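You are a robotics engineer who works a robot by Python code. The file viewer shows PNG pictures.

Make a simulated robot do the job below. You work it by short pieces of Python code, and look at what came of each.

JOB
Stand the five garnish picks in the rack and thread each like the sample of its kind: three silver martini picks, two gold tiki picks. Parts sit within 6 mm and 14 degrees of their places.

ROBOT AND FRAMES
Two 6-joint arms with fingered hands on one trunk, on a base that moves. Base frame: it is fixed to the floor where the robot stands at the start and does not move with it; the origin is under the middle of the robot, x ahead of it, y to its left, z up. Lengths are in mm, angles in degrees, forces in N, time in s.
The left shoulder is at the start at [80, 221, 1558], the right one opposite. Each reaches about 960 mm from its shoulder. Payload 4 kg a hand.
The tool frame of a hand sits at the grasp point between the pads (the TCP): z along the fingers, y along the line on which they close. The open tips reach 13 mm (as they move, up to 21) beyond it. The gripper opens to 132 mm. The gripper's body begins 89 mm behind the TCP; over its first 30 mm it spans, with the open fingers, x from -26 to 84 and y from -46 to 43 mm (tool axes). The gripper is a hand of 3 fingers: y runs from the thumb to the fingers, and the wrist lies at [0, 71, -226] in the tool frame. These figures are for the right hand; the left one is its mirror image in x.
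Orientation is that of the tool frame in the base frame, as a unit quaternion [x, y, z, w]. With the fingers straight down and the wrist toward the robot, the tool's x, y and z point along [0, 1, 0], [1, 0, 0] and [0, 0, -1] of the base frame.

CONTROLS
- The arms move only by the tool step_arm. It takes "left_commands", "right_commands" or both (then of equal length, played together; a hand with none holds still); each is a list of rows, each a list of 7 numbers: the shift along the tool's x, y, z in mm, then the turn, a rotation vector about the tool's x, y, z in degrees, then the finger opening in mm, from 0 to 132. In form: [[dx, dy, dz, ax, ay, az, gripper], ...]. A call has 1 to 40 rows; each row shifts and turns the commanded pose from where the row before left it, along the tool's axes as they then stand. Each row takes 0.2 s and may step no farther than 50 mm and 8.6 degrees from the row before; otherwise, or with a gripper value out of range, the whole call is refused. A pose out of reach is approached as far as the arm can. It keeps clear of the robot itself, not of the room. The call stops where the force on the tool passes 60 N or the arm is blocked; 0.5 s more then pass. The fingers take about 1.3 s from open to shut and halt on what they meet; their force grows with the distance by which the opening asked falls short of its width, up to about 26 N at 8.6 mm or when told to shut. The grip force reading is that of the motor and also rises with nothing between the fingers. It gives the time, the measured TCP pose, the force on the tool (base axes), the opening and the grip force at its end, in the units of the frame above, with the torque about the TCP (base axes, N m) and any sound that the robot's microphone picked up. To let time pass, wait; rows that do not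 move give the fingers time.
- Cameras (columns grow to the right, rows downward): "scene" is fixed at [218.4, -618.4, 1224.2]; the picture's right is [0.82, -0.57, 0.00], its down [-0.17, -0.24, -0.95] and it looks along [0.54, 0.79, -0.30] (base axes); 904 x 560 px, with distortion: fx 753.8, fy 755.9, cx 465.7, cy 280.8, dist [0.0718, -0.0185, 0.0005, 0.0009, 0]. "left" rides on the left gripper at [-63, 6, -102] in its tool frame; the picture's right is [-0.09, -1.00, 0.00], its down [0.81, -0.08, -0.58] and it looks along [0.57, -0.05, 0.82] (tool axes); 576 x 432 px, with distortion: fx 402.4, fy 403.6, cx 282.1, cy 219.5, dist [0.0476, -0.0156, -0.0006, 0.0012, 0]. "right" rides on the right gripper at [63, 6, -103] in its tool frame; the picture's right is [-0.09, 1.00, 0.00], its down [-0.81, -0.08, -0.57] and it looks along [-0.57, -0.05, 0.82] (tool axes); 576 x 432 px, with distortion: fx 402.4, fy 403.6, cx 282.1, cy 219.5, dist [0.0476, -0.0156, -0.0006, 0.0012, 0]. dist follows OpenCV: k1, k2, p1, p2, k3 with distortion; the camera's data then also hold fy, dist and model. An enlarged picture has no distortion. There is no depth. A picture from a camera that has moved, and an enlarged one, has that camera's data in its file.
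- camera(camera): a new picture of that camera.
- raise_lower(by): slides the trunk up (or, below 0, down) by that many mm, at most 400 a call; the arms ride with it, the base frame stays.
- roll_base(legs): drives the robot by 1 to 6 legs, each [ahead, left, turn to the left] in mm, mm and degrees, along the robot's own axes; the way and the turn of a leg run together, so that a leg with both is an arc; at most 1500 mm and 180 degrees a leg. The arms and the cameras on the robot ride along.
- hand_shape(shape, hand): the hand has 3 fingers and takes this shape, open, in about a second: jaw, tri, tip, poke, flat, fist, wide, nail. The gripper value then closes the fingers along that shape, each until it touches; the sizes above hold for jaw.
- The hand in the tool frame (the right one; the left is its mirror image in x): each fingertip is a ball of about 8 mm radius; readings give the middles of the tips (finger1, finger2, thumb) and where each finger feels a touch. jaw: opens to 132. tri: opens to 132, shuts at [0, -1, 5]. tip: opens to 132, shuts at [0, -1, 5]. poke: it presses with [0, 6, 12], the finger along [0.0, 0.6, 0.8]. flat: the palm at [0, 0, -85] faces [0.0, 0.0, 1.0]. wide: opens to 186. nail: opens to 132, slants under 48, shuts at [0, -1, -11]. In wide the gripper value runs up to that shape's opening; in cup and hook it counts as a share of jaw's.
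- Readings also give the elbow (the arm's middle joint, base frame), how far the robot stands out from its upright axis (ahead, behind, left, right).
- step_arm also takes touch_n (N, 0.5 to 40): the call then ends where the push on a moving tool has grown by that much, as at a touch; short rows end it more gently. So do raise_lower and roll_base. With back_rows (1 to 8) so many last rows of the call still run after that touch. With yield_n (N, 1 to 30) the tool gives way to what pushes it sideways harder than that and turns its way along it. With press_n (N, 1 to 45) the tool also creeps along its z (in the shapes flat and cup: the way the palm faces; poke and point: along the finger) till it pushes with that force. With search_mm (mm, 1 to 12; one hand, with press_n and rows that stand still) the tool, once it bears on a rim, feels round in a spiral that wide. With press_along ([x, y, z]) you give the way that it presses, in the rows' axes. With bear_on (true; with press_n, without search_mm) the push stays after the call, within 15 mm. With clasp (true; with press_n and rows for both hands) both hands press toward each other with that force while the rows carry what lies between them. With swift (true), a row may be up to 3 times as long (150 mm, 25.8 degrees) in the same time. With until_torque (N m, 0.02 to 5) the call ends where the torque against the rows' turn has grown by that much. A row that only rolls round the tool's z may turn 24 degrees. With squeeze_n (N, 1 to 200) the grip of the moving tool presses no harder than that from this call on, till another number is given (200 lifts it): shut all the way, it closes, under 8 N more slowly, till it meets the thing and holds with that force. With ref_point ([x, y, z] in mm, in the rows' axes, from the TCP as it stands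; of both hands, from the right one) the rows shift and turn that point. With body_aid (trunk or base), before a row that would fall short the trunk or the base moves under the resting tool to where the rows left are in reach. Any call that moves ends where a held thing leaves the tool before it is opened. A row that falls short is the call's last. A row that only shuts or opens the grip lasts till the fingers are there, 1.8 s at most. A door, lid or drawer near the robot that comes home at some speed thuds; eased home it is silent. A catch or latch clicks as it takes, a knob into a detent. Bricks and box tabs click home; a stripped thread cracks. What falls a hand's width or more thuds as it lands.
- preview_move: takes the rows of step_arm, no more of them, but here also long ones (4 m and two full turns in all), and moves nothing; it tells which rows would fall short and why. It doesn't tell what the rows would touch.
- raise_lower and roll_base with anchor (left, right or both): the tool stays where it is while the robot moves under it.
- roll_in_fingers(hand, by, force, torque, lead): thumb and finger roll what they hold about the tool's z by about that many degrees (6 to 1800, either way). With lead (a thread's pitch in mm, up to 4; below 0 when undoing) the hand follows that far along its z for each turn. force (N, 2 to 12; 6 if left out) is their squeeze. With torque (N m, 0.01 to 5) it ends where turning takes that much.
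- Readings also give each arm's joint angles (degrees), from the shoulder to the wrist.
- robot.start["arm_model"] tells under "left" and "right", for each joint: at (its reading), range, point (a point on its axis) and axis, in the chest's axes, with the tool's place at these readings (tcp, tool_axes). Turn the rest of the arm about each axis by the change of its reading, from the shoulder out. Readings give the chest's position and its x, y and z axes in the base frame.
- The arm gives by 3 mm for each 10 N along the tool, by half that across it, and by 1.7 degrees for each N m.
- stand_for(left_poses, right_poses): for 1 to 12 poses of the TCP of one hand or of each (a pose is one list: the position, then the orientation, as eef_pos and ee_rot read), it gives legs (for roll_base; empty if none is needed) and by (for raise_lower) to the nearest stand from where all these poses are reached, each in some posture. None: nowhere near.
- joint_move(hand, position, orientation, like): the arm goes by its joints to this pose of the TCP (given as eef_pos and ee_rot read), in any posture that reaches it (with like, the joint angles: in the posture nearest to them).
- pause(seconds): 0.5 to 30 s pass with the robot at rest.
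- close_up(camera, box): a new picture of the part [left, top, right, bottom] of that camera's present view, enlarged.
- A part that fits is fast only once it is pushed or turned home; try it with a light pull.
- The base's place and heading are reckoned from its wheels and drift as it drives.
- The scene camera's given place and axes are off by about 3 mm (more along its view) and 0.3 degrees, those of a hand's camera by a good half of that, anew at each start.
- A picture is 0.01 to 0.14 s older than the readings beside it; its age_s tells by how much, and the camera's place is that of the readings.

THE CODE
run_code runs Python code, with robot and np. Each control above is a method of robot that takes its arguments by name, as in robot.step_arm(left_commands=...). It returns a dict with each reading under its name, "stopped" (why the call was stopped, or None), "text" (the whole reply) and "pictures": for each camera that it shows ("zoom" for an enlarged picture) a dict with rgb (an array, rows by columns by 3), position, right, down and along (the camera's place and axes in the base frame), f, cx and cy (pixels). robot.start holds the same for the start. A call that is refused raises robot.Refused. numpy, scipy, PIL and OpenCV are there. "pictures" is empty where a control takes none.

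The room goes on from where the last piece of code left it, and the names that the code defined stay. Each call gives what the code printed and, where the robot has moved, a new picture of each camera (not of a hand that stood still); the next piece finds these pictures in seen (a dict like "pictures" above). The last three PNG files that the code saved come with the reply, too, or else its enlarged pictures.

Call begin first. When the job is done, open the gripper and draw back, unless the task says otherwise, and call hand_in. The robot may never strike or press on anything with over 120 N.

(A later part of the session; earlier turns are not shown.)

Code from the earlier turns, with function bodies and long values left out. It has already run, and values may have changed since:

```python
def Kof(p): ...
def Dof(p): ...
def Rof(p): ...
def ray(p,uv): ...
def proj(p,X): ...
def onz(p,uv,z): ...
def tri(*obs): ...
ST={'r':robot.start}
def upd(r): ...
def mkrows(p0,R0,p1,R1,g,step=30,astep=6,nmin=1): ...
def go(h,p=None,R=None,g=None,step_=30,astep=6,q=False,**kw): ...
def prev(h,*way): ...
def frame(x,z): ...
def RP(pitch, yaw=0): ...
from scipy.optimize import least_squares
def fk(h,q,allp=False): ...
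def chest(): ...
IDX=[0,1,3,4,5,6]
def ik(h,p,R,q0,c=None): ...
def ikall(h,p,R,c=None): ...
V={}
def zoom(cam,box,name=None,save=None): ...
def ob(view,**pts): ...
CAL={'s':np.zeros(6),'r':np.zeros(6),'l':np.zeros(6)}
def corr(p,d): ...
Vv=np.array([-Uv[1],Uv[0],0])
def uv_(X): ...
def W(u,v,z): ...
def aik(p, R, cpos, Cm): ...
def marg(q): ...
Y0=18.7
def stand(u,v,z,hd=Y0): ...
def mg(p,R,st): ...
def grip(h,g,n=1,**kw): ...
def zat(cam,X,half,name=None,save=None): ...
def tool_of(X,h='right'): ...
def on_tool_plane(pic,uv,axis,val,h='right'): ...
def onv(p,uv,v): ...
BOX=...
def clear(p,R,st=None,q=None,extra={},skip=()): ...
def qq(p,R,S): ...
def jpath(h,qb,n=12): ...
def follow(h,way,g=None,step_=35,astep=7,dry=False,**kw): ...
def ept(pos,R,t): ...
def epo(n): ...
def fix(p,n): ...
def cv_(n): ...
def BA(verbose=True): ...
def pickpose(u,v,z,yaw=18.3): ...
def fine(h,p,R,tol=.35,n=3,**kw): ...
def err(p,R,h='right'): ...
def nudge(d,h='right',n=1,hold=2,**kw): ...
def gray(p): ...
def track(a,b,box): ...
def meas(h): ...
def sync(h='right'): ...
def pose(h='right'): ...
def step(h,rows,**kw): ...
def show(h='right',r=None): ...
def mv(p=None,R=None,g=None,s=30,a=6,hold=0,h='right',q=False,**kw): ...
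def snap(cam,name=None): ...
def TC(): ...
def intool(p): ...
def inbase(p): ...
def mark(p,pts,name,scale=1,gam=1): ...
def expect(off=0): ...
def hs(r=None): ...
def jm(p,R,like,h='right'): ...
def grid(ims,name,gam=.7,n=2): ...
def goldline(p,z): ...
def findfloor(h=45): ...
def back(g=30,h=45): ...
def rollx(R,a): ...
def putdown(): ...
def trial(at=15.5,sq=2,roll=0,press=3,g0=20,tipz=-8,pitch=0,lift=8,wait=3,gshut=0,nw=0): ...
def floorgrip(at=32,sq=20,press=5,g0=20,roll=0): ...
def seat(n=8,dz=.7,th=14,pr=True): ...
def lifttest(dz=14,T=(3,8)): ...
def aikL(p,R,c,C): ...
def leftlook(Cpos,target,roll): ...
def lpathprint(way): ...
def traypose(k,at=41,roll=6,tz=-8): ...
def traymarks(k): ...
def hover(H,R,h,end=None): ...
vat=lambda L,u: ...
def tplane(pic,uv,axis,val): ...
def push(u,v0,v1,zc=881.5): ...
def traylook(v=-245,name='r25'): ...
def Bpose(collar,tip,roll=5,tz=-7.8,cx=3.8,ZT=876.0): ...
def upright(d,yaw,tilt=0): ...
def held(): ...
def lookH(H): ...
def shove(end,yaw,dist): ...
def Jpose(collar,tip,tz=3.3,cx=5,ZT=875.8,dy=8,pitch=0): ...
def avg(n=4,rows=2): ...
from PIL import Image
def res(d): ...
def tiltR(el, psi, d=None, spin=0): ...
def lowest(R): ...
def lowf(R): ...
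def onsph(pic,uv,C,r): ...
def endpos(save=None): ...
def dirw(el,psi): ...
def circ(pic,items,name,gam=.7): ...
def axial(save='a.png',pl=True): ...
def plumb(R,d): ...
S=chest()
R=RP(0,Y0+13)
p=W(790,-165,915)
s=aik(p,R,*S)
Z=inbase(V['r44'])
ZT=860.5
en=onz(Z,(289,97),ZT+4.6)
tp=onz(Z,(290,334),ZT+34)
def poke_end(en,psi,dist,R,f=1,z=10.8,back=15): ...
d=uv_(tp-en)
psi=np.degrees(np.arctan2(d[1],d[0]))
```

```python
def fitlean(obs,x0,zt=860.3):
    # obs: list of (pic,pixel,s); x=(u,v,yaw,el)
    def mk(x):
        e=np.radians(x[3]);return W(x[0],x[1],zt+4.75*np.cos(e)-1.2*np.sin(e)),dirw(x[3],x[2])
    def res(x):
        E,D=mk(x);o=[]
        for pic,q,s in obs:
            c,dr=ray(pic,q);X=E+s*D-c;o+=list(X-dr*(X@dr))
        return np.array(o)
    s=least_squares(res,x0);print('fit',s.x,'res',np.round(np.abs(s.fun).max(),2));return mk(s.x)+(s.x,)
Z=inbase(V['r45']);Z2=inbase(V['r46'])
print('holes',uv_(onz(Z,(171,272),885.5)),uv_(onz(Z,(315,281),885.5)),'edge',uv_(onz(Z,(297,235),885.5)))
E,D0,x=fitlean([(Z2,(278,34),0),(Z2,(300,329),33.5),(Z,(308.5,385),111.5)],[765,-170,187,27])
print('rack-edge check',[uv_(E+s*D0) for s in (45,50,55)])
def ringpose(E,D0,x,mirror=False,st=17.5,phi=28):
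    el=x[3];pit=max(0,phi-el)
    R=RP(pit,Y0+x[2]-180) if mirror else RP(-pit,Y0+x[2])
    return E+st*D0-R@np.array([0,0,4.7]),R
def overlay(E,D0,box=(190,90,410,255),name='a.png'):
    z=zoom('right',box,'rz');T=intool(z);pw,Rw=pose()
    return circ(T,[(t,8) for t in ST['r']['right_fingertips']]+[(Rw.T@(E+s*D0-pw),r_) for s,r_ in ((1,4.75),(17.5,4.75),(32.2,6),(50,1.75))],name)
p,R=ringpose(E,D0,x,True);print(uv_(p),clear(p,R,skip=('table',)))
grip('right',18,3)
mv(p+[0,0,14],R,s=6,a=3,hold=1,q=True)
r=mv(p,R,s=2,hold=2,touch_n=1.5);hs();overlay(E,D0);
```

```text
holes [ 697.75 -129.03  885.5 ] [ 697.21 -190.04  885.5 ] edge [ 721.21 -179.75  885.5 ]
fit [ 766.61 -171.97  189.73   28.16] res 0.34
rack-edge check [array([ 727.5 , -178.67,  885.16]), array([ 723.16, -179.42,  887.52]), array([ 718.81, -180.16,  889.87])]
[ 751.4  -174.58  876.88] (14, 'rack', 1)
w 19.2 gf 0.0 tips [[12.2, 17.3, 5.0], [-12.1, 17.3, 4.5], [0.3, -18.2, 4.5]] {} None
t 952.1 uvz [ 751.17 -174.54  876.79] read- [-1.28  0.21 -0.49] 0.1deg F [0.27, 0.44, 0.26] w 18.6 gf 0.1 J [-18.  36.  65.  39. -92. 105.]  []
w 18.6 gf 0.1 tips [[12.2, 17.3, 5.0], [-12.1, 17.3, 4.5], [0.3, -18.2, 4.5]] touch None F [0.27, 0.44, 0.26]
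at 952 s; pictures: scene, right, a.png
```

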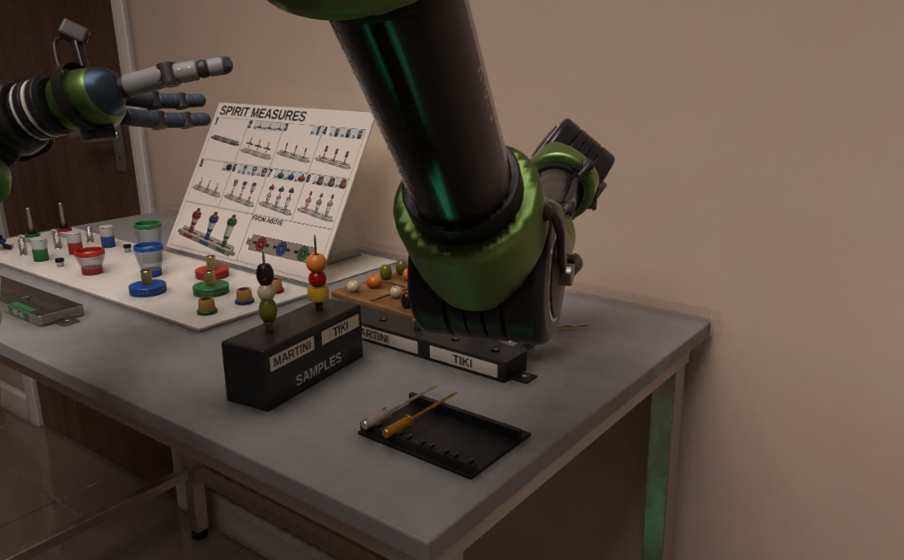

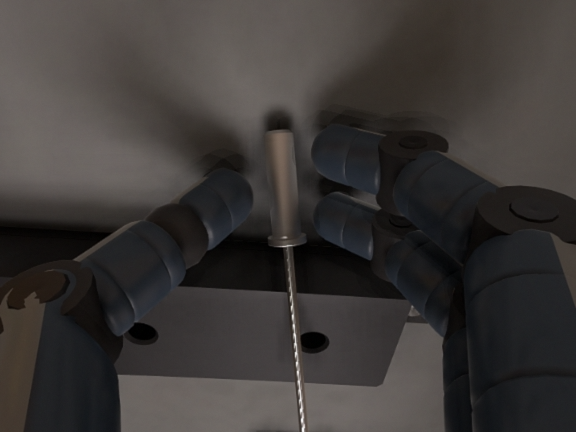

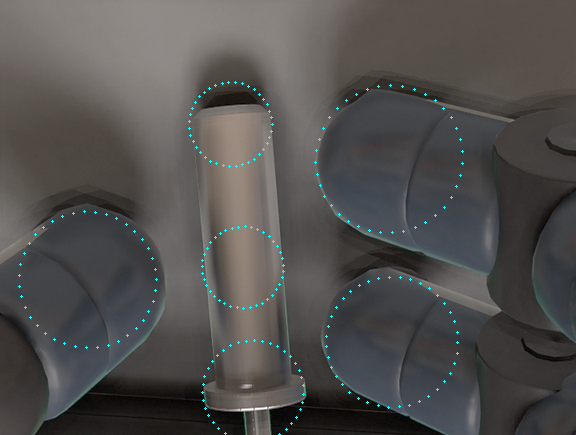

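```python
BZ=[170,70,450,280];ims=[]
step('right',[[0,0,0,0,0,0,8.5]]*3,squeeze_n=3);hs();ims.append(zoom('right',BZ)['rgb'])
step('right',[[0,0,0,0,0,0,5]]*3);hs();ims.append(zoom('right',BZ)['rgb'])
nudge([0,0,2],hold=2);hs();ims.append(zoom('right',BZ)['rgb'])
nudge([0,0,3],n=3,hold=2);hs();ims.append(zoom('right',BZ)['rgb'])
grid(ims,'a.png')
```

```text
w 8.6 gf 2.0 tips [[11.6, 11.6, 5.8], [-12.0, 11.2, 5.1], [0.8, -12.3, 2.8]] touch [[10.3, 5.2, 8.1], [-12.7, 5.8, 0.2], [0.0, -4.0, 3.9]] F [0.01, 0.11, -0.04] 
w 8.9 gf 2.7 tips [[11.6, 11.6, 5.8], [-12.0, 11.2, 5.1], [0.8, -12.3, 2.8]] touch [[9.4, 4.2, 8.4], [-12.8, 6.8, 0.0], [-1.0, -3.9, 3.0]] F [-0.02, 0.03, -0.1] 
w 8.0 gf 3.2 tips [[11.6, 11.6, 5.8], [-12.0, 11.2, 5.1], [0.8, -12.3, 2.8]] touch [[10.1, 5.0, 7.7], [-11.0, 5.4, 0.8], [-1.2, -3.9, 4.6]] F [0.0, 0.42, 0.21] 
w 4.9 gf 2.1 tips [[12.5, 8.6, 5.2], [-12.2, 10.2, 5.1], [-0.1, -10.8, 4.1]] touch [[7.4, 6.1, 10.6], [-8.6, 3.6, 2.0], [-2.3, -2.8, 3.9]] F [0.11, 0.1, 0.01]
at 957 s; pictures: scene, right, a.png
```

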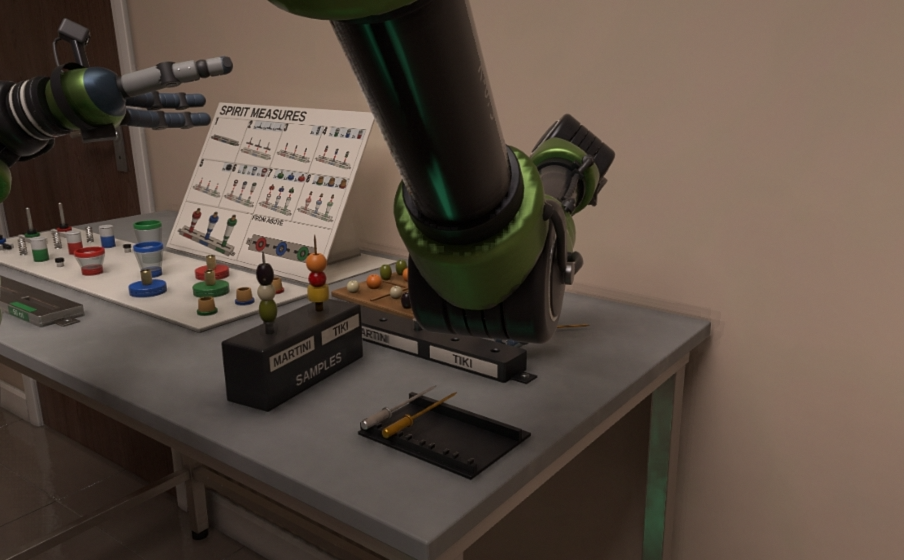

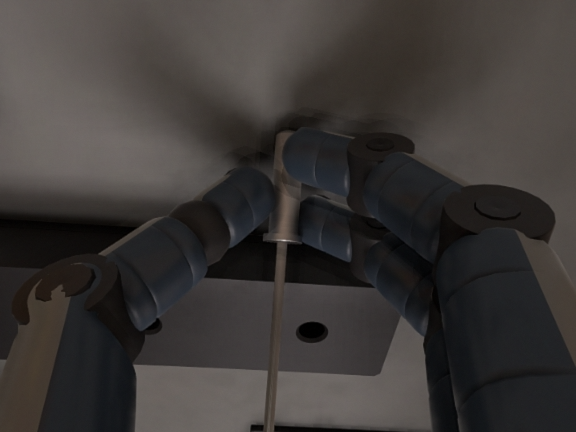

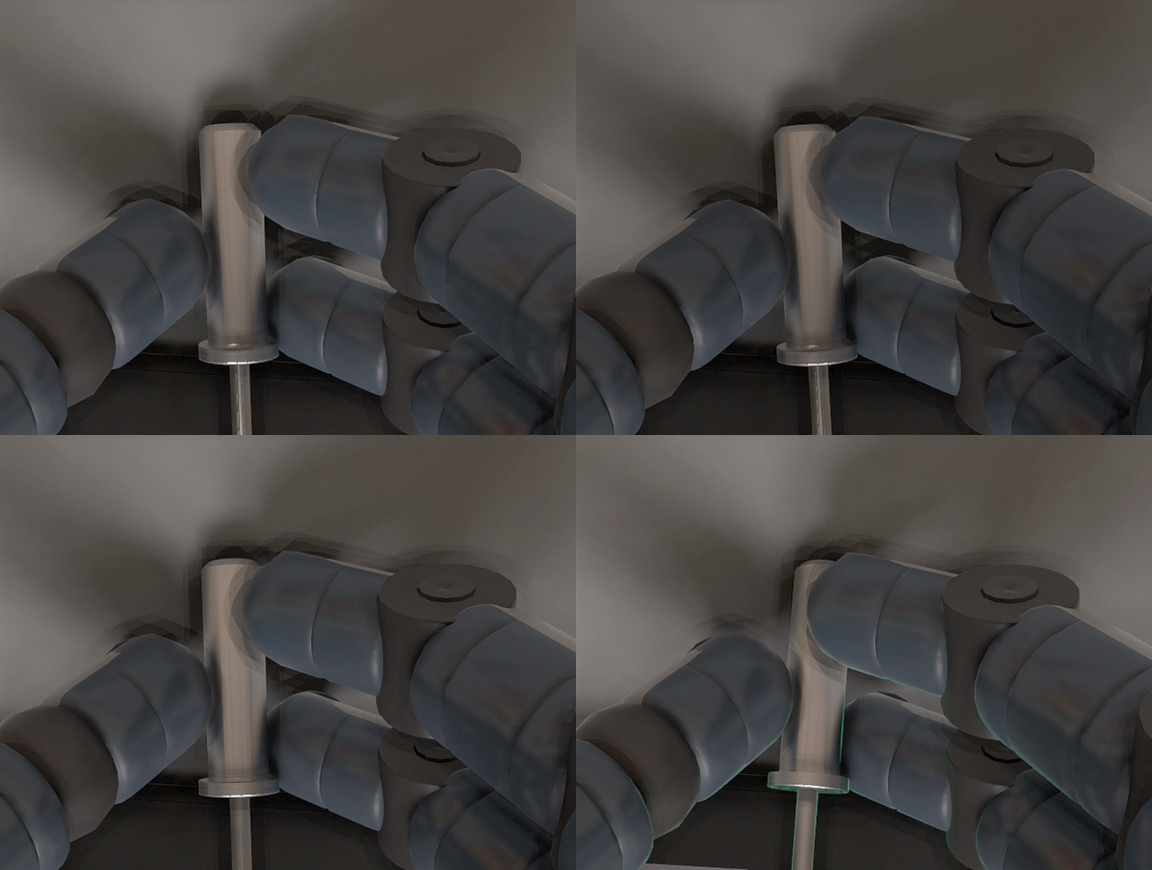

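```python
ims=[]
nudge([0,0,3],n=3,hold=2);hs();ims.append(zoom('right',BZ)['rgb'])
nudge([0,0,2],n=2,hold=2);hs();ims.append(zoom('right',BZ)['rgb'])
step('right',[[0,0,0,0,0,0,0]]*4,squeeze_n=5);hs();ims.append(zoom('right',BZ)['rgb'])
step('right',[[0,0,0,0,0,0,0]]*6);hs();ims.append(zoom('right',BZ)['rgb'])
grid(ims,'a.png')
```

```text
w 5.3 gf 0.4 tips [[11.9, 10.5, 5.4], [-12.2, 10.2, 5.1], [-0.1, -12.1, 4.3]] touch [None, [-8.6, 3.9, 3.8], [-1.6, -4.1, 5.1]] F [0.06, 0.31, -0.37] 
w 3.8 gf 0.6 tips [[11.9, 9.3, 5.1], [-12.2, 10.2, 5.1], [-0.1, -11.0, 4.2]] touch [None, [-7.7, 4.6, 4.4], [-2.2, -3.5, 4.6]] F [-0.1, -0.26, 0.1] 
w 2.5 gf 4.0 tips [[11.7, 8.6, 5.0], [-12.2, 10.1, 6.0], [0.1, -9.9, 3.7]] touch [[7.5, 5.8, 13.5], [-7.7, 3.8, 4.0], [-3.3, -2.9, 5.9]] F [0.17, 0.02, -0.27] 
w 2.5 gf 2.9 tips [[11.5, 7.4, 5.1], [-11.8, 9.5, 4.6], [0.1, -9.9, 3.7]] touch [[7.4, 5.8, 13.5], [-8.0, 3.3, 3.6], [-2.3, -3.1, 3.6]] F [-0.07, -0.03, -0.1]
at 962 s; pictures: scene, right, a.png
```

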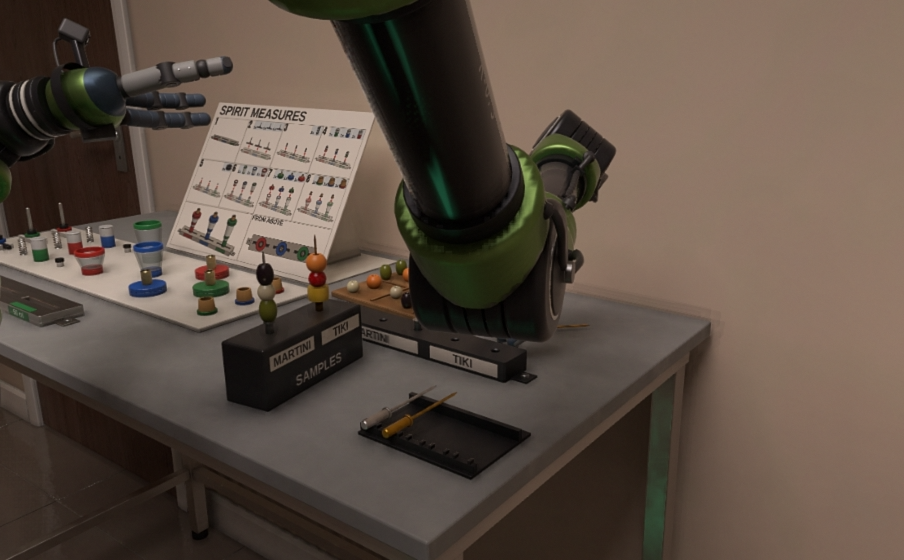

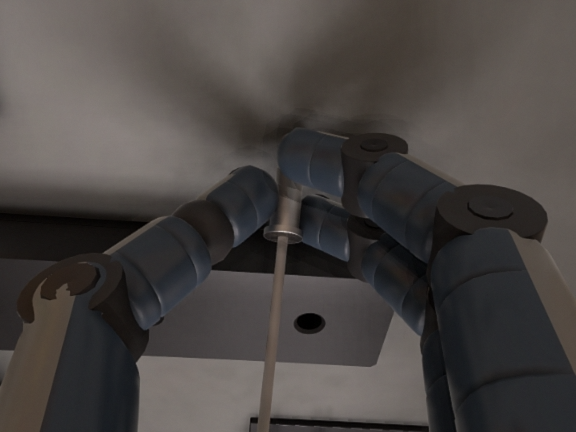

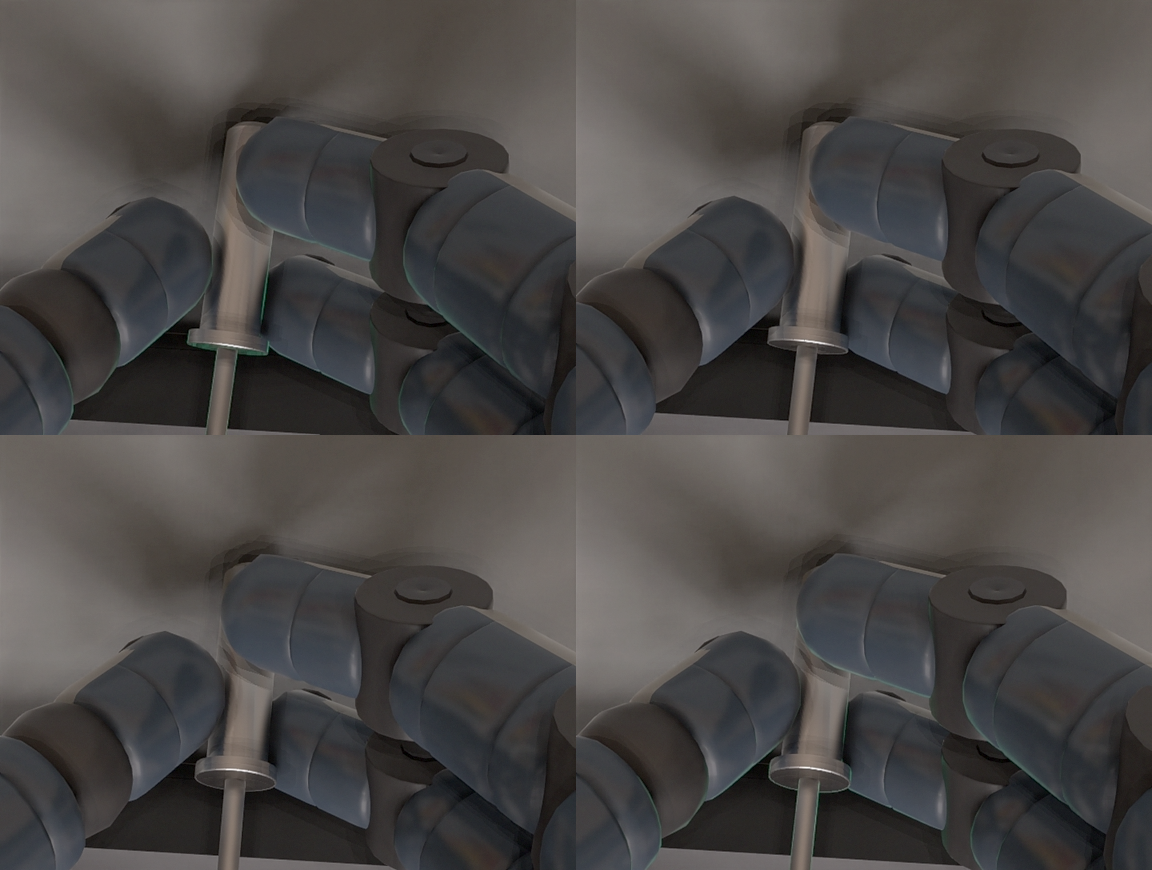

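```python
z=zoom('right',BZ,'rz','b.png');f=snap('right','rf')
zat('left',W(735,-175,910),70,'l44','a.png');show()
```

```text
t 961.7 uvz [ 751.22 -174.36  886.63] read- [ 0.79 -0.27  0.17] 0.1deg F [-0.07, -0.03, -0.1] w 2.5 gf 2.9 J [-18.  37.  66.  39. -93. 106.]  []
at 962 s; pictures: b.png, a.png
```

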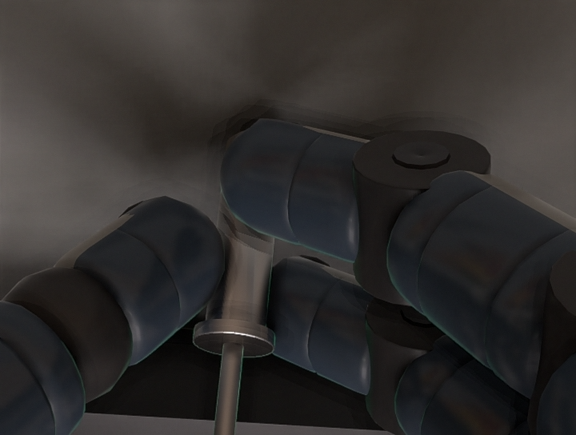

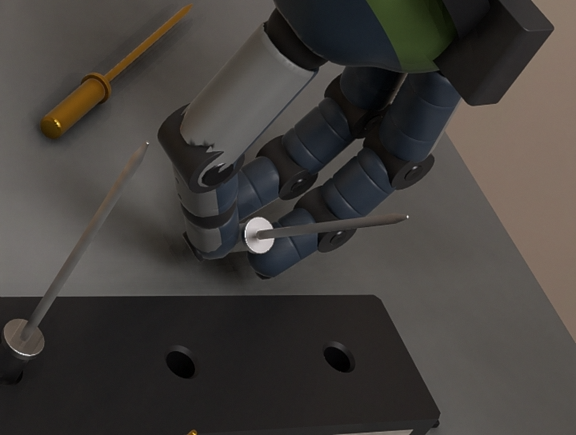

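```python
def Ltool(pic):
    P,R=pose();L=corr(pic,CAL['l']);Lt=dict(L);Lt['position']=R.T@(L['position']-P);Lt['right'],Lt['down'],Lt['along']=(R.T@Rof(L)).T;return Lt
def fithand(obs,c0,d0):
    # obs (pic in tool frame, pixel, s or None, weight); returns collar top and direction in the tool frame
    def res(x):
        C=x[:3];D=x[3:]/np.linalg.norm(x[3:]);o=[np.linalg.norm(x[3:])-1]
        for pic,q,s,w in obs:
            c,dr=ray(pic,q)
            if s is None: n=np.cross(dr,D);o.append(w*(C-c)@n/np.linalg.norm(n))
            else: X=C+(s-33.5)*D-c;o+=list(w*(X-dr*(X@dr)))
        return np.array(o)
    s=least_squares(res,np.r_[c0,d0]);C=s.x[:3];D=s.x[3:]/np.linalg.norm(s.x[3:]);P,R=pose()
    print('collar',C,'d',D,'end',C-33.5*D,'res',np.round(np.abs(s.fun).max(),2),'end uvz',uv_(P+R@(C-33.5*D)),'el',np.degrees(np.arcsin((R@D)[2])));return C,D
Lt=Ltool(V['l44']);T=intool(V['rz']);T2=intool(V['rf'])
C,D=fithand([(Lt,(258,235),33.5,.5),(Lt,(408,217),111.5,.5),(T,(233,344),33.5,1),(T2,(263.5,430),None,1)],[-10,0,-5],[-.6,0,-.8])
```

```text
collar [-9.01 -0.7  -6.39] d [-0.58 -0.15 -0.8 ] end [10.26  4.33 20.55] res 0.34 end uvz [ 762.05 -176.88  866.07] el 53.59054783805064
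at 962 s; pictures: none, as the robot has not moved
```

```python
ims=[]
for i in range(2):
    step('right',[[0,0,0,0,0,0,0]]*5,squeeze_n=8);hs();ims.append(zoom('right',BZ)['rgb'])
grid(ims,'a.png')
```

```text
w 2.3 gf 5.6 tips [[11.2, 5.3, 4.0], [-12.5, 10.1, 5.5], [-0.2, -7.0, 3.0]] touch [[7.6, 4.1, 12.8], [-7.8, 5.9, 4.1], [-3.2, -2.0, 4.1]] F [-0.03, -0.07, -0.37] 
w 2.4 gf 5.6 tips [[11.2, 5.3, 4.0], [-12.0, 9.0, 4.2], [-0.1, -8.5, 3.3]] touch [[6.5, 4.0, 12.9], [-7.9, 5.1, 4.0], [-2.4, -1.9, 3.9]] F [0.06, 0.04, -0.14]
at 964 s; pictures: scene, a.png
```

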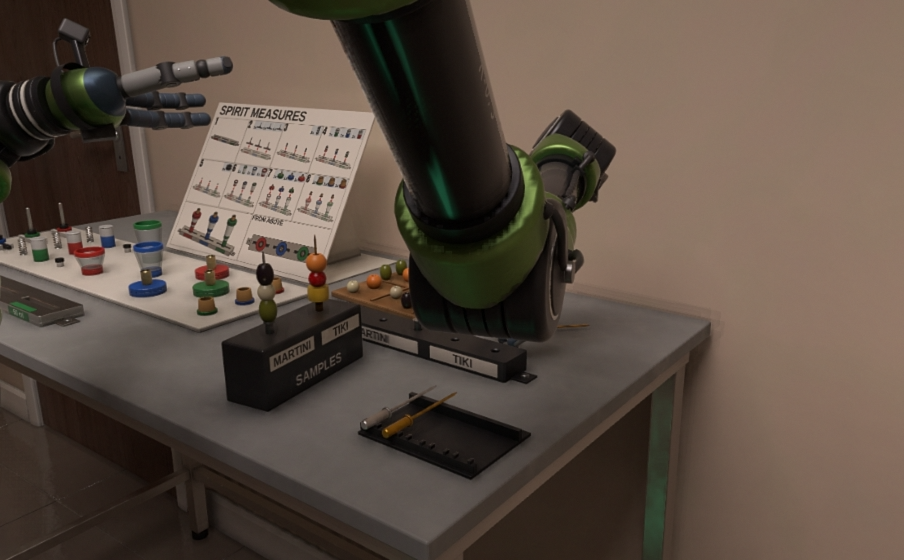

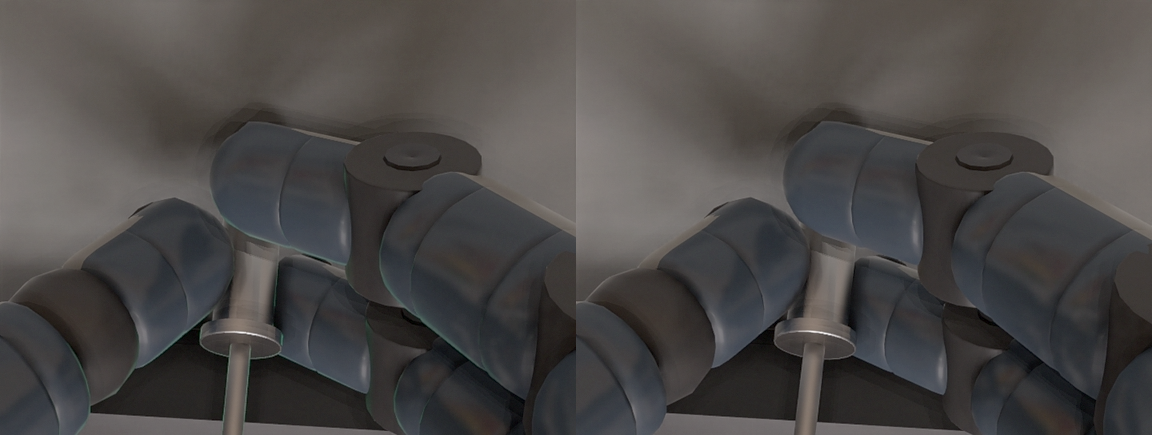

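```python
z=zoom('right',BZ,'rz');f=snap('right','rf');T=intool(V['rz']);T2=intool(V['rf'])
zat('left',W(735,-175,910),70,'l44','a.png');Image.fromarray(V['rf']['rgb']).save('b.png')
S=chest();R=RP(0,Y0+5)
def segdist(a,b,c,d):
    t=np.linspace(0,1,60)[:,None];A=a+(b-a)*t;B=c+(d-c)*t;return np.linalg.norm(A[:,None]-B[None],axis=2).min()
way=[(W(748,-174,950),R),(W(745,-100,950),R),(W(745,-68,950),R),(W(738,-20,950),R),(W(712,20,945),R),(W(688,55,925),R)]
for p,R_ in way:
    s=aik(p,R_,*S);e=p+R_@(C-33.5*D);t=p+R_@(C+78*D)
    print(np.round(s[0][IDX]) if s else None,clear(p,R_,S,s[0] if s else None),'pick3',round(segdist(e,t,W(698,-69,885),W(698,-69,978))),'tip',np.round(uv_(t)))
```

```text
[-19.  38.  73.  39. -98. 115.] (55, 'pick3', 7) pick3 102 tip [ 693. -166. 1019.]
[-25.  43.  65.  37. -91. 118.] (25, 'pick3', 7) pick3 32 tip [ 690.  -92. 1019.]
[-28.  46.  60.  36. -87. 118.] (27, 'pick3', 1) pick3 19 tip [ 690.  -60. 1019.]
[-32.  50.  52.  35. -82. 119.] (15, 'pick3', 3) pick3 54 tip [ 683.  -12. 1019.]
[-36.  50.  50.  34. -79. 122.] (25, 'pick3', 3) pick3 88 tip [ 657.   28. 1014.]
[-40.  51.  46.  33. -74. 123.] (26, 'sampT', 12) pick3 121 tip [633.  63. 994.]
at 964 s; pictures: a.png, b.png
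```

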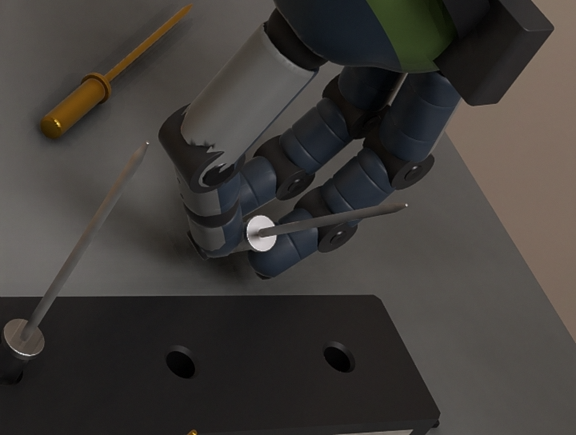

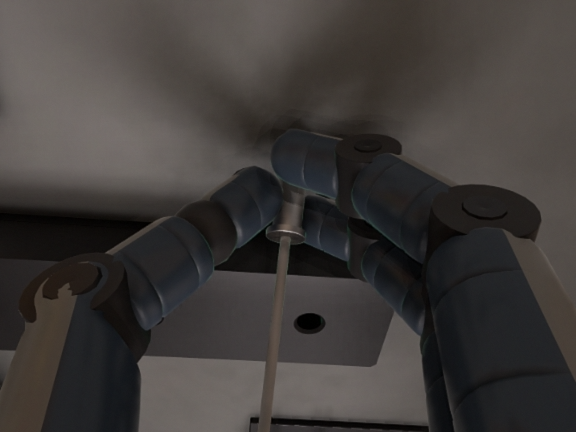

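```python
nudge([0,0,6],n=2);upd(robot.pause(seconds=3));hs();a=zoom('right',BZ)['rgb']
if ST['r'].get('right_touch'):
    follow('right',way[:1],step_=8,astep=2);hs()
    if ST['r'].get('right_touch'): follow('right',way[1:],step_=9,astep=2);hs()
z=zoom('right',BZ,'rz');f=snap('right','rf')
grid([a,z['rgb']],'b.png');zat('left',W(680,55,930),70,'l45','a.png')
```

```text
w 1.5 gf 5.6 tips [[12.2, 5.5, 5.8], [-12.0, 9.0, 4.2], [-0.1, -8.5, 3.3]] touch [[6.8, 5.2, 14.4], [-8.3, 4.9, 4.1], [-3.4, -2.3, 3.9]] F [-0.11, -0.08, -0.29] 
t 970.3 uvz [ 747.63 -174.34  949.72] read- [-0.55 -0.51 -0.42] 0.0deg F [0.5, -0.2, 0.5] w 2.2 gf 3.6 J [-19.  37.  76.  39. -98. 116.]  []
w 2.2 gf 3.6 tips [[12.0, 4.8, 3.0], [-12.0, 9.0, 4.2], [-0.7, -10.0, 4.1]] touch [None, [-7.1, 3.8, 3.2], [-3.2, -3.1, 3.7]] F None 
t 977.2 uvz [687.66  55.17 925.84] read- [-0.51  0.25  1.26] 0.2deg F [-0.5, -0.4, 0.5] w 2.1 gf 3.3 J [-40.  49.  50.  32. -75. 124.]  []
w 2.1 gf 3.3 tips [[11.6, 5.7, 3.5], [-12.0, 9.0, 4.2], [-0.7, -10.0, 4.1]] touch [None, [-7.6, 4.4, 4.1], [-3.3, -3.0, 3.8]] F None
at 977 s; pictures: scene, right, b.png, a.png
```

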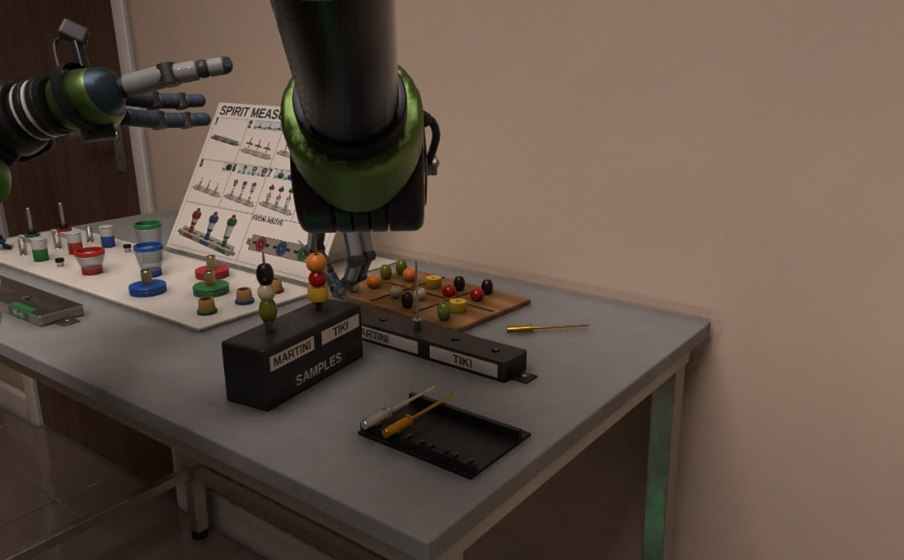

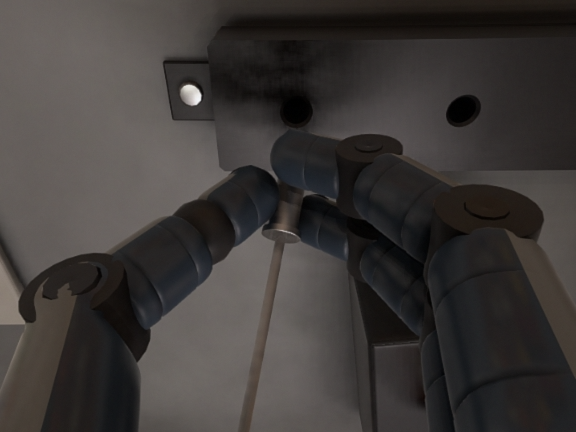

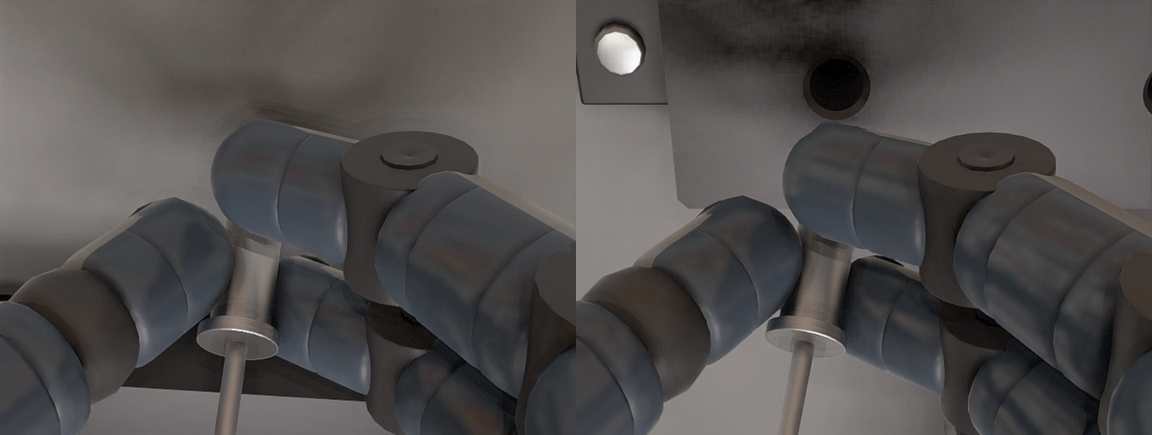

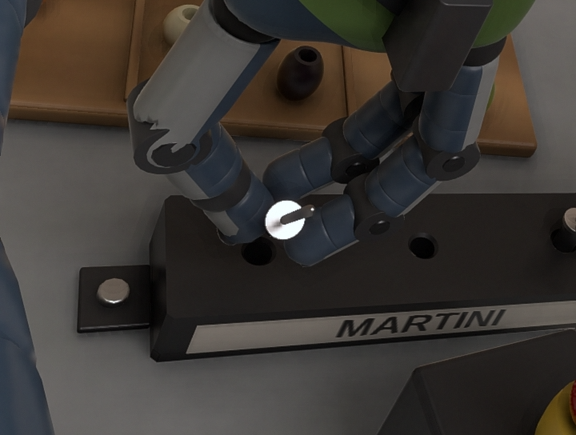

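```python
Lt=Ltool(V['l45']);T=intool(V['rz']);T2=intool(V['rf']);P,R=pose()
C,D=fithand([(Lt,(284,219),33.5,.5),(Lt,(312,209),111.5,.5),(T,(229,342),33.5,1),(T2,(244,430),None,1)],C,D)
h,e=tri((Lt,(258,250.5)),(T,(261.5,87.5)));print('H1 tri',uv_(P+R@h),e,'plane',uv_(onz(inbase(V['rz']),(261.5,87.5),885.3)),uv_(onz(inbase(V['rf']),(463,109.5),885.3)))
print(uv_(R@D))
```

```text
collar [-8.88 -1.33 -5.56] d [-0.54 -0.23 -0.81] end [ 9.36  6.4  21.45] res 0.12 end uvz [697.6   49.62 904.41] el 53.60241351197509
H1 tri [699.89  50.12 885.45] [0.41 0.41] plane [699.71  49.72 885.3 ] [699.92  -9.96 885.3 ]
[-0.56  0.18  0.8 ]
at 977 s; pictures: none, as the robot has not moved
```

```python
H=W(699.8,49.9,885.4);en=C-33.5*D;Dw=R@D;hh=np.array([*Dw[:2],0]);hh/=np.linalg.norm(hh)
mv(H+[0,0,4]+hh*1.0-R@en,R,s=2.5,hold=2,touch_n=1.5)
ims=[zoom('right',BZ)['rgb']]
mv(H+[0,0,-1.5]-hh*.5-R@en,R,s=1,hold=2,touch_n=1.5);hs()
ims.append(zoom('right',BZ)['rgb'])
ims.append(zat('left',W(695,50,900),35,'l46')['rgb'])
grid(ims,'a.png')
```

```text
t 979.2 uvz [688.75  55.92 911.01] read- [-0.9   0.95  0.99] 0.2deg F [-0.27, -0.11, -0.72] w 2.8 gf 3.9 J [-40.  50.  46.  33. -72. 123.]  []
t 980.9 uvz [690.51  55.6  905.36] read- [0.98 1.73 0.14] 0.2deg F [-0.26, 0.31, -0.01] w 3.1 gf 3.6 J [-40.  50.  44.  33. -71. 122.]  []
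w 3.1 gf 3.6 tips [[11.6, 5.7, 3.5], [-12.4, 10.3, 5.3], [0.5, -8.9, 3.4]] touch [None, [-8.0, 4.8, 4.4], [-2.4, -1.9, 3.8]] F [-0.26, 0.31, -0.01]
at 981 s; pictures: scene, right, a.png
```

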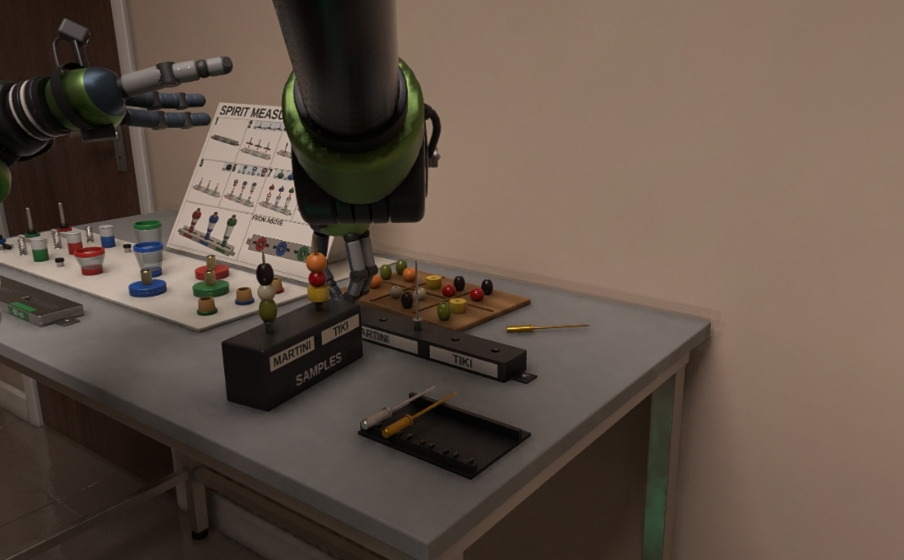

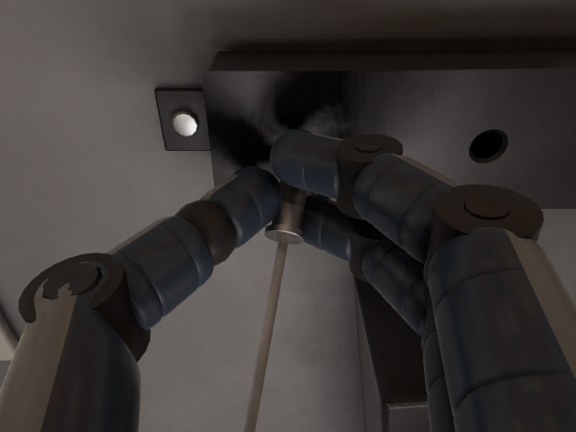

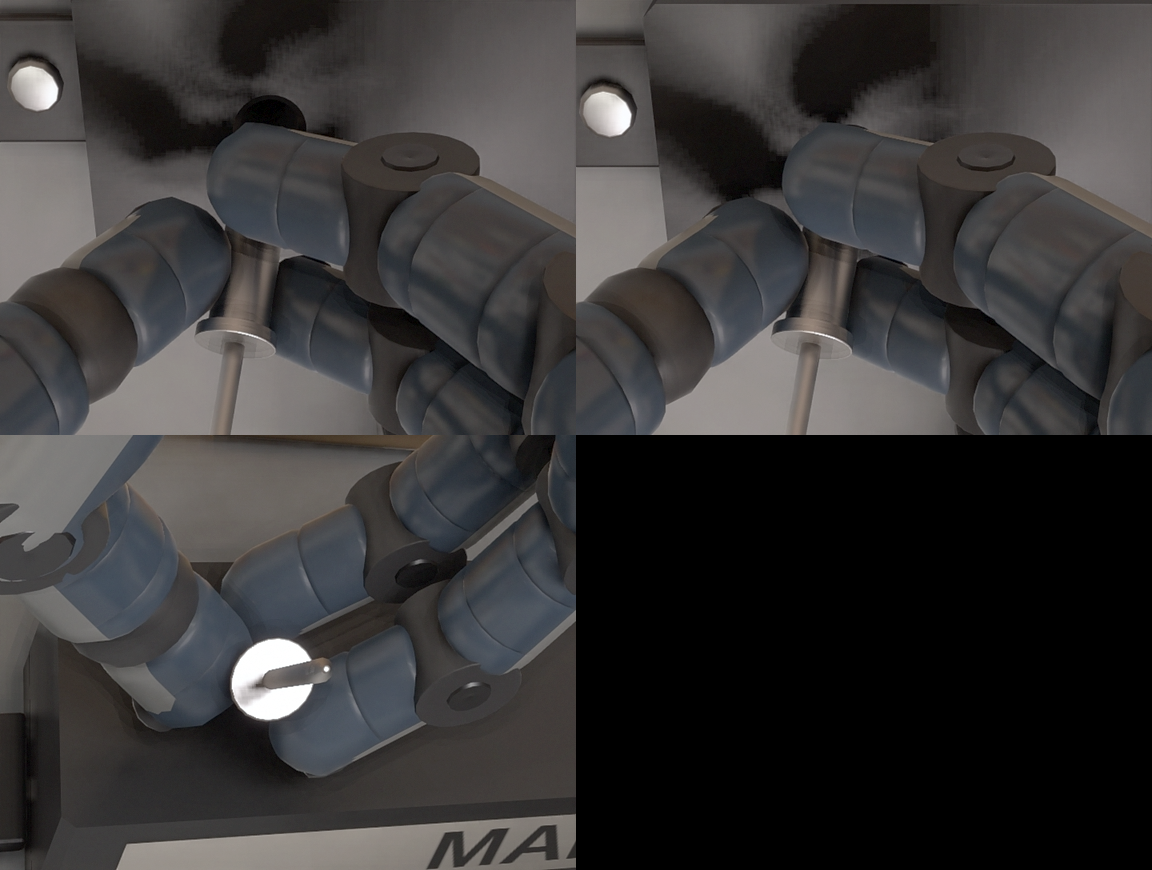

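```python
step('right',[[0,0,0,0,0,0,3.2]]*3);hs()
ims=[zoom('right',BZ)['rgb']]
p0=pose()[0];p1=np.array([*(H-R@[0,4,0])[:2],p0[2]-1.5])
for t in (.3,.6,.85):
    r=mv(p0+(p1-p0)*t,R,s=1,hold=2,touch_n=2);hs();ims.append(zoom('right',BZ)['rgb'])
    if r['stopped']: break
grid(ims,'a.png');zat('left',W(695,50,925),60,'l46','b.png');
```

```text
w 2.9 gf 0.0 tips [[11.6, 5.7, 3.5], [-12.2, 10.6, 5.1], [-0.6, -9.3, 3.9]] touch [None, [-6.6, 6.6, 4.2], [-3.3, -1.9, 2.9]] F [0.07, -0.4, -0.03] 
t 983.6 uvz [693.34  55.22 904.98] read- [0.86 0.77 0.42] 0.1deg F [-1.06, -0.12, 0.9] w 3.5 gf 0.1 J [-40.  51.  43.  33. -71. 121.]  []
w 3.5 gf 0.1 tips [[11.6, 5.7, 3.5], [-11.4, 9.4, 5.1], [0.0, -9.1, 3.4]] touch [None, [-7.2, 6.5, 3.9], [-2.9, -2.4, 2.8]] F [-1.06, -0.12, 0.9] 
t 984.8 uvz [695.9   54.8  904.52] read- [0.14 1.3  0.38] 0.1deg F [-0.99, -0.27, 1.07] w 2.0 gf 0.0 J [-39.  51.  42.  34. -71. 121.]  []
w 2.0 gf 0.0 tips [[11.6, 5.7, 3.5], [-11.4, 9.4, 5.1], [0.0, -9.5, 3.6]] touch [None, [-6.6, 7.2, 4.5], [-3.3, -2.4, 4.4]] F [-0.99, -0.27, 1.07] 
t 986.1 uvz [698.43  54.3  904.34] read- [1.83 0.9  1.46] 0.2deg F [-0.88, -0.37, 1.2] w 4.1 gf 0.0 J [-39.  52.  41.  34. -70. 120.]  []
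w 4.1 gf 0.0 tips [[11.6, 5.7, 3.5], [-11.8, 9.3, 5.0], [0.3, -9.6, 2.9]] touch [None, [-7.3, 4.6, 4.3], [-3.0, -2.3, 2.6]] F [-0.88, -0.37, 1.2]
at 986 s; pictures: scene, right, a.png, b.png
```

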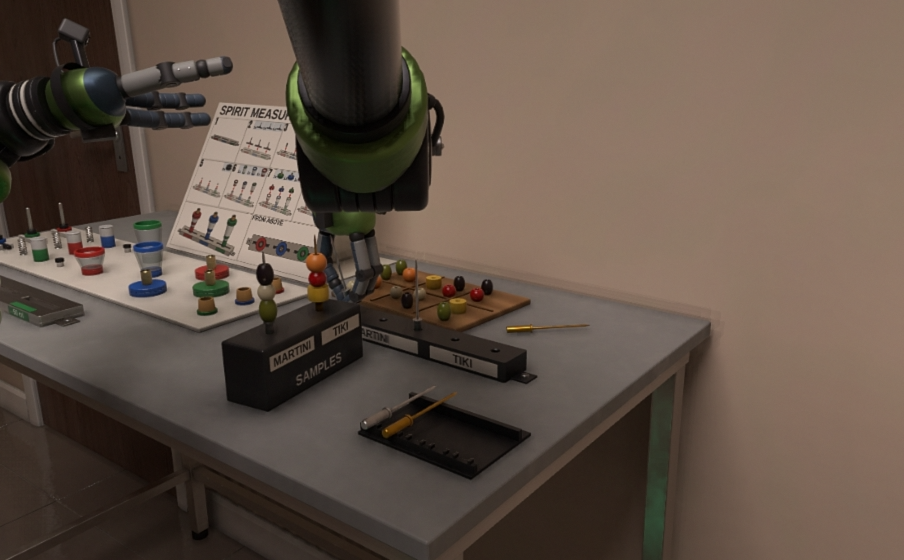

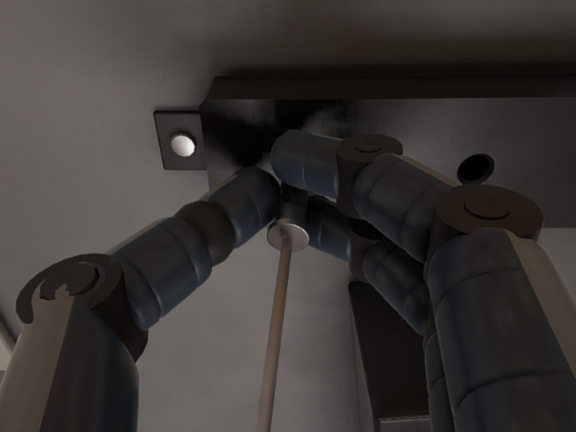

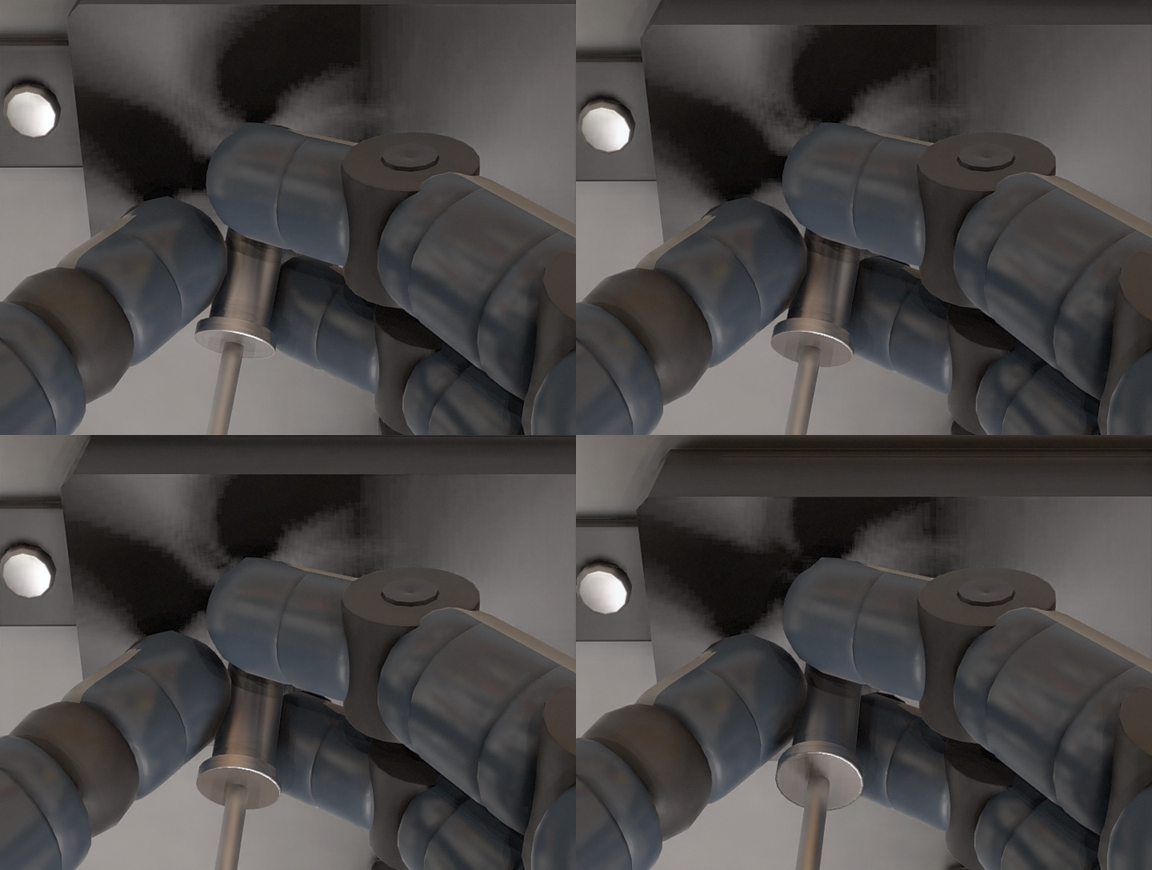

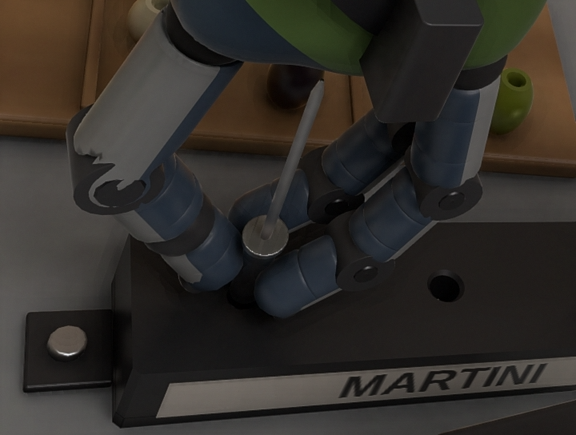

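```python
z=zoom('right',BZ,'rz');f=snap('right','rf')
Lt=Ltool(V['l46']);T=intool(V['rz']);T2=intool(V['rf']);P,R=pose()
C,D=fithand([(Lt,(265,235),33.5,.5),(Lt,(322,80),111.5,.5),(T,(241,345),33.5,1),(T2,(263,430),None,1)],C,D)
print(uv_(R@D), 'ring-plane crossing',C+D*(4.5-C[2])/D[2], 'hole in tool',R.T@(H-P))
```

```text
collar [ -3.56   0.75 -13.39] d [-0.17 -0.12 -0.98] end [ 2.06  4.8  19.39] res 0.14 end uvz [700.97  49.71 884.96] el 77.93165518876079
[-0.18  0.11  0.98] ring-plane crossing [-0.49  2.96  4.5 ] hole in tool [ 0.92  4.51 18.94]
at 986 s; pictures: 985_zoom.png
```

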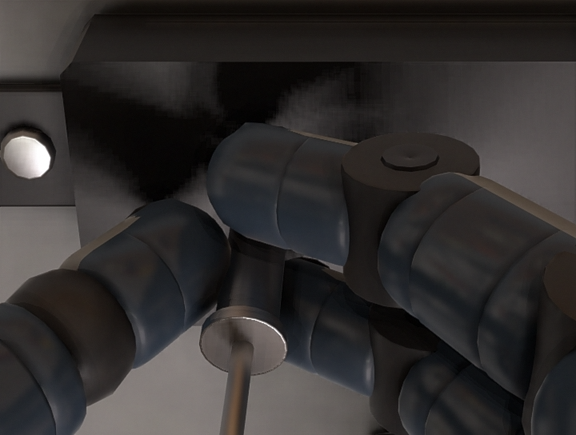

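```python
ims=[]
for i in range(2):
    r=nudge(R@np.array([1.1,.85,.4]),n=2,hold=3,touch_n=2);hs();ims.append(zoom('right',BZ,'rz')['rgb'])
grid(ims,'a.png');zat('left',W(695,50,925),60,'l46','b.png');f=snap('right','rf')
```

```text
w 3.9 gf 0.0 tips [[11.6, 5.7, 3.5], [-12.0, 9.5, 5.1], [0.3, -9.6, 2.9]] touch [None, [-6.1, 6.0, 5.1], [-3.1, -0.7, 2.6]] F [-0.91, -0.29, 0.73] 
w 1.7 gf 0.1 tips [[11.6, 5.7, 3.5], [-12.0, 9.5, 5.1], [-0.2, -8.6, 4.3]] touch [None, [-7.4, 6.2, 4.8], [-3.5, -2.2, 4.8]] F [-1.6, -0.48, 1.18]
at 989 s; pictures: scene, a.png, b.png
```

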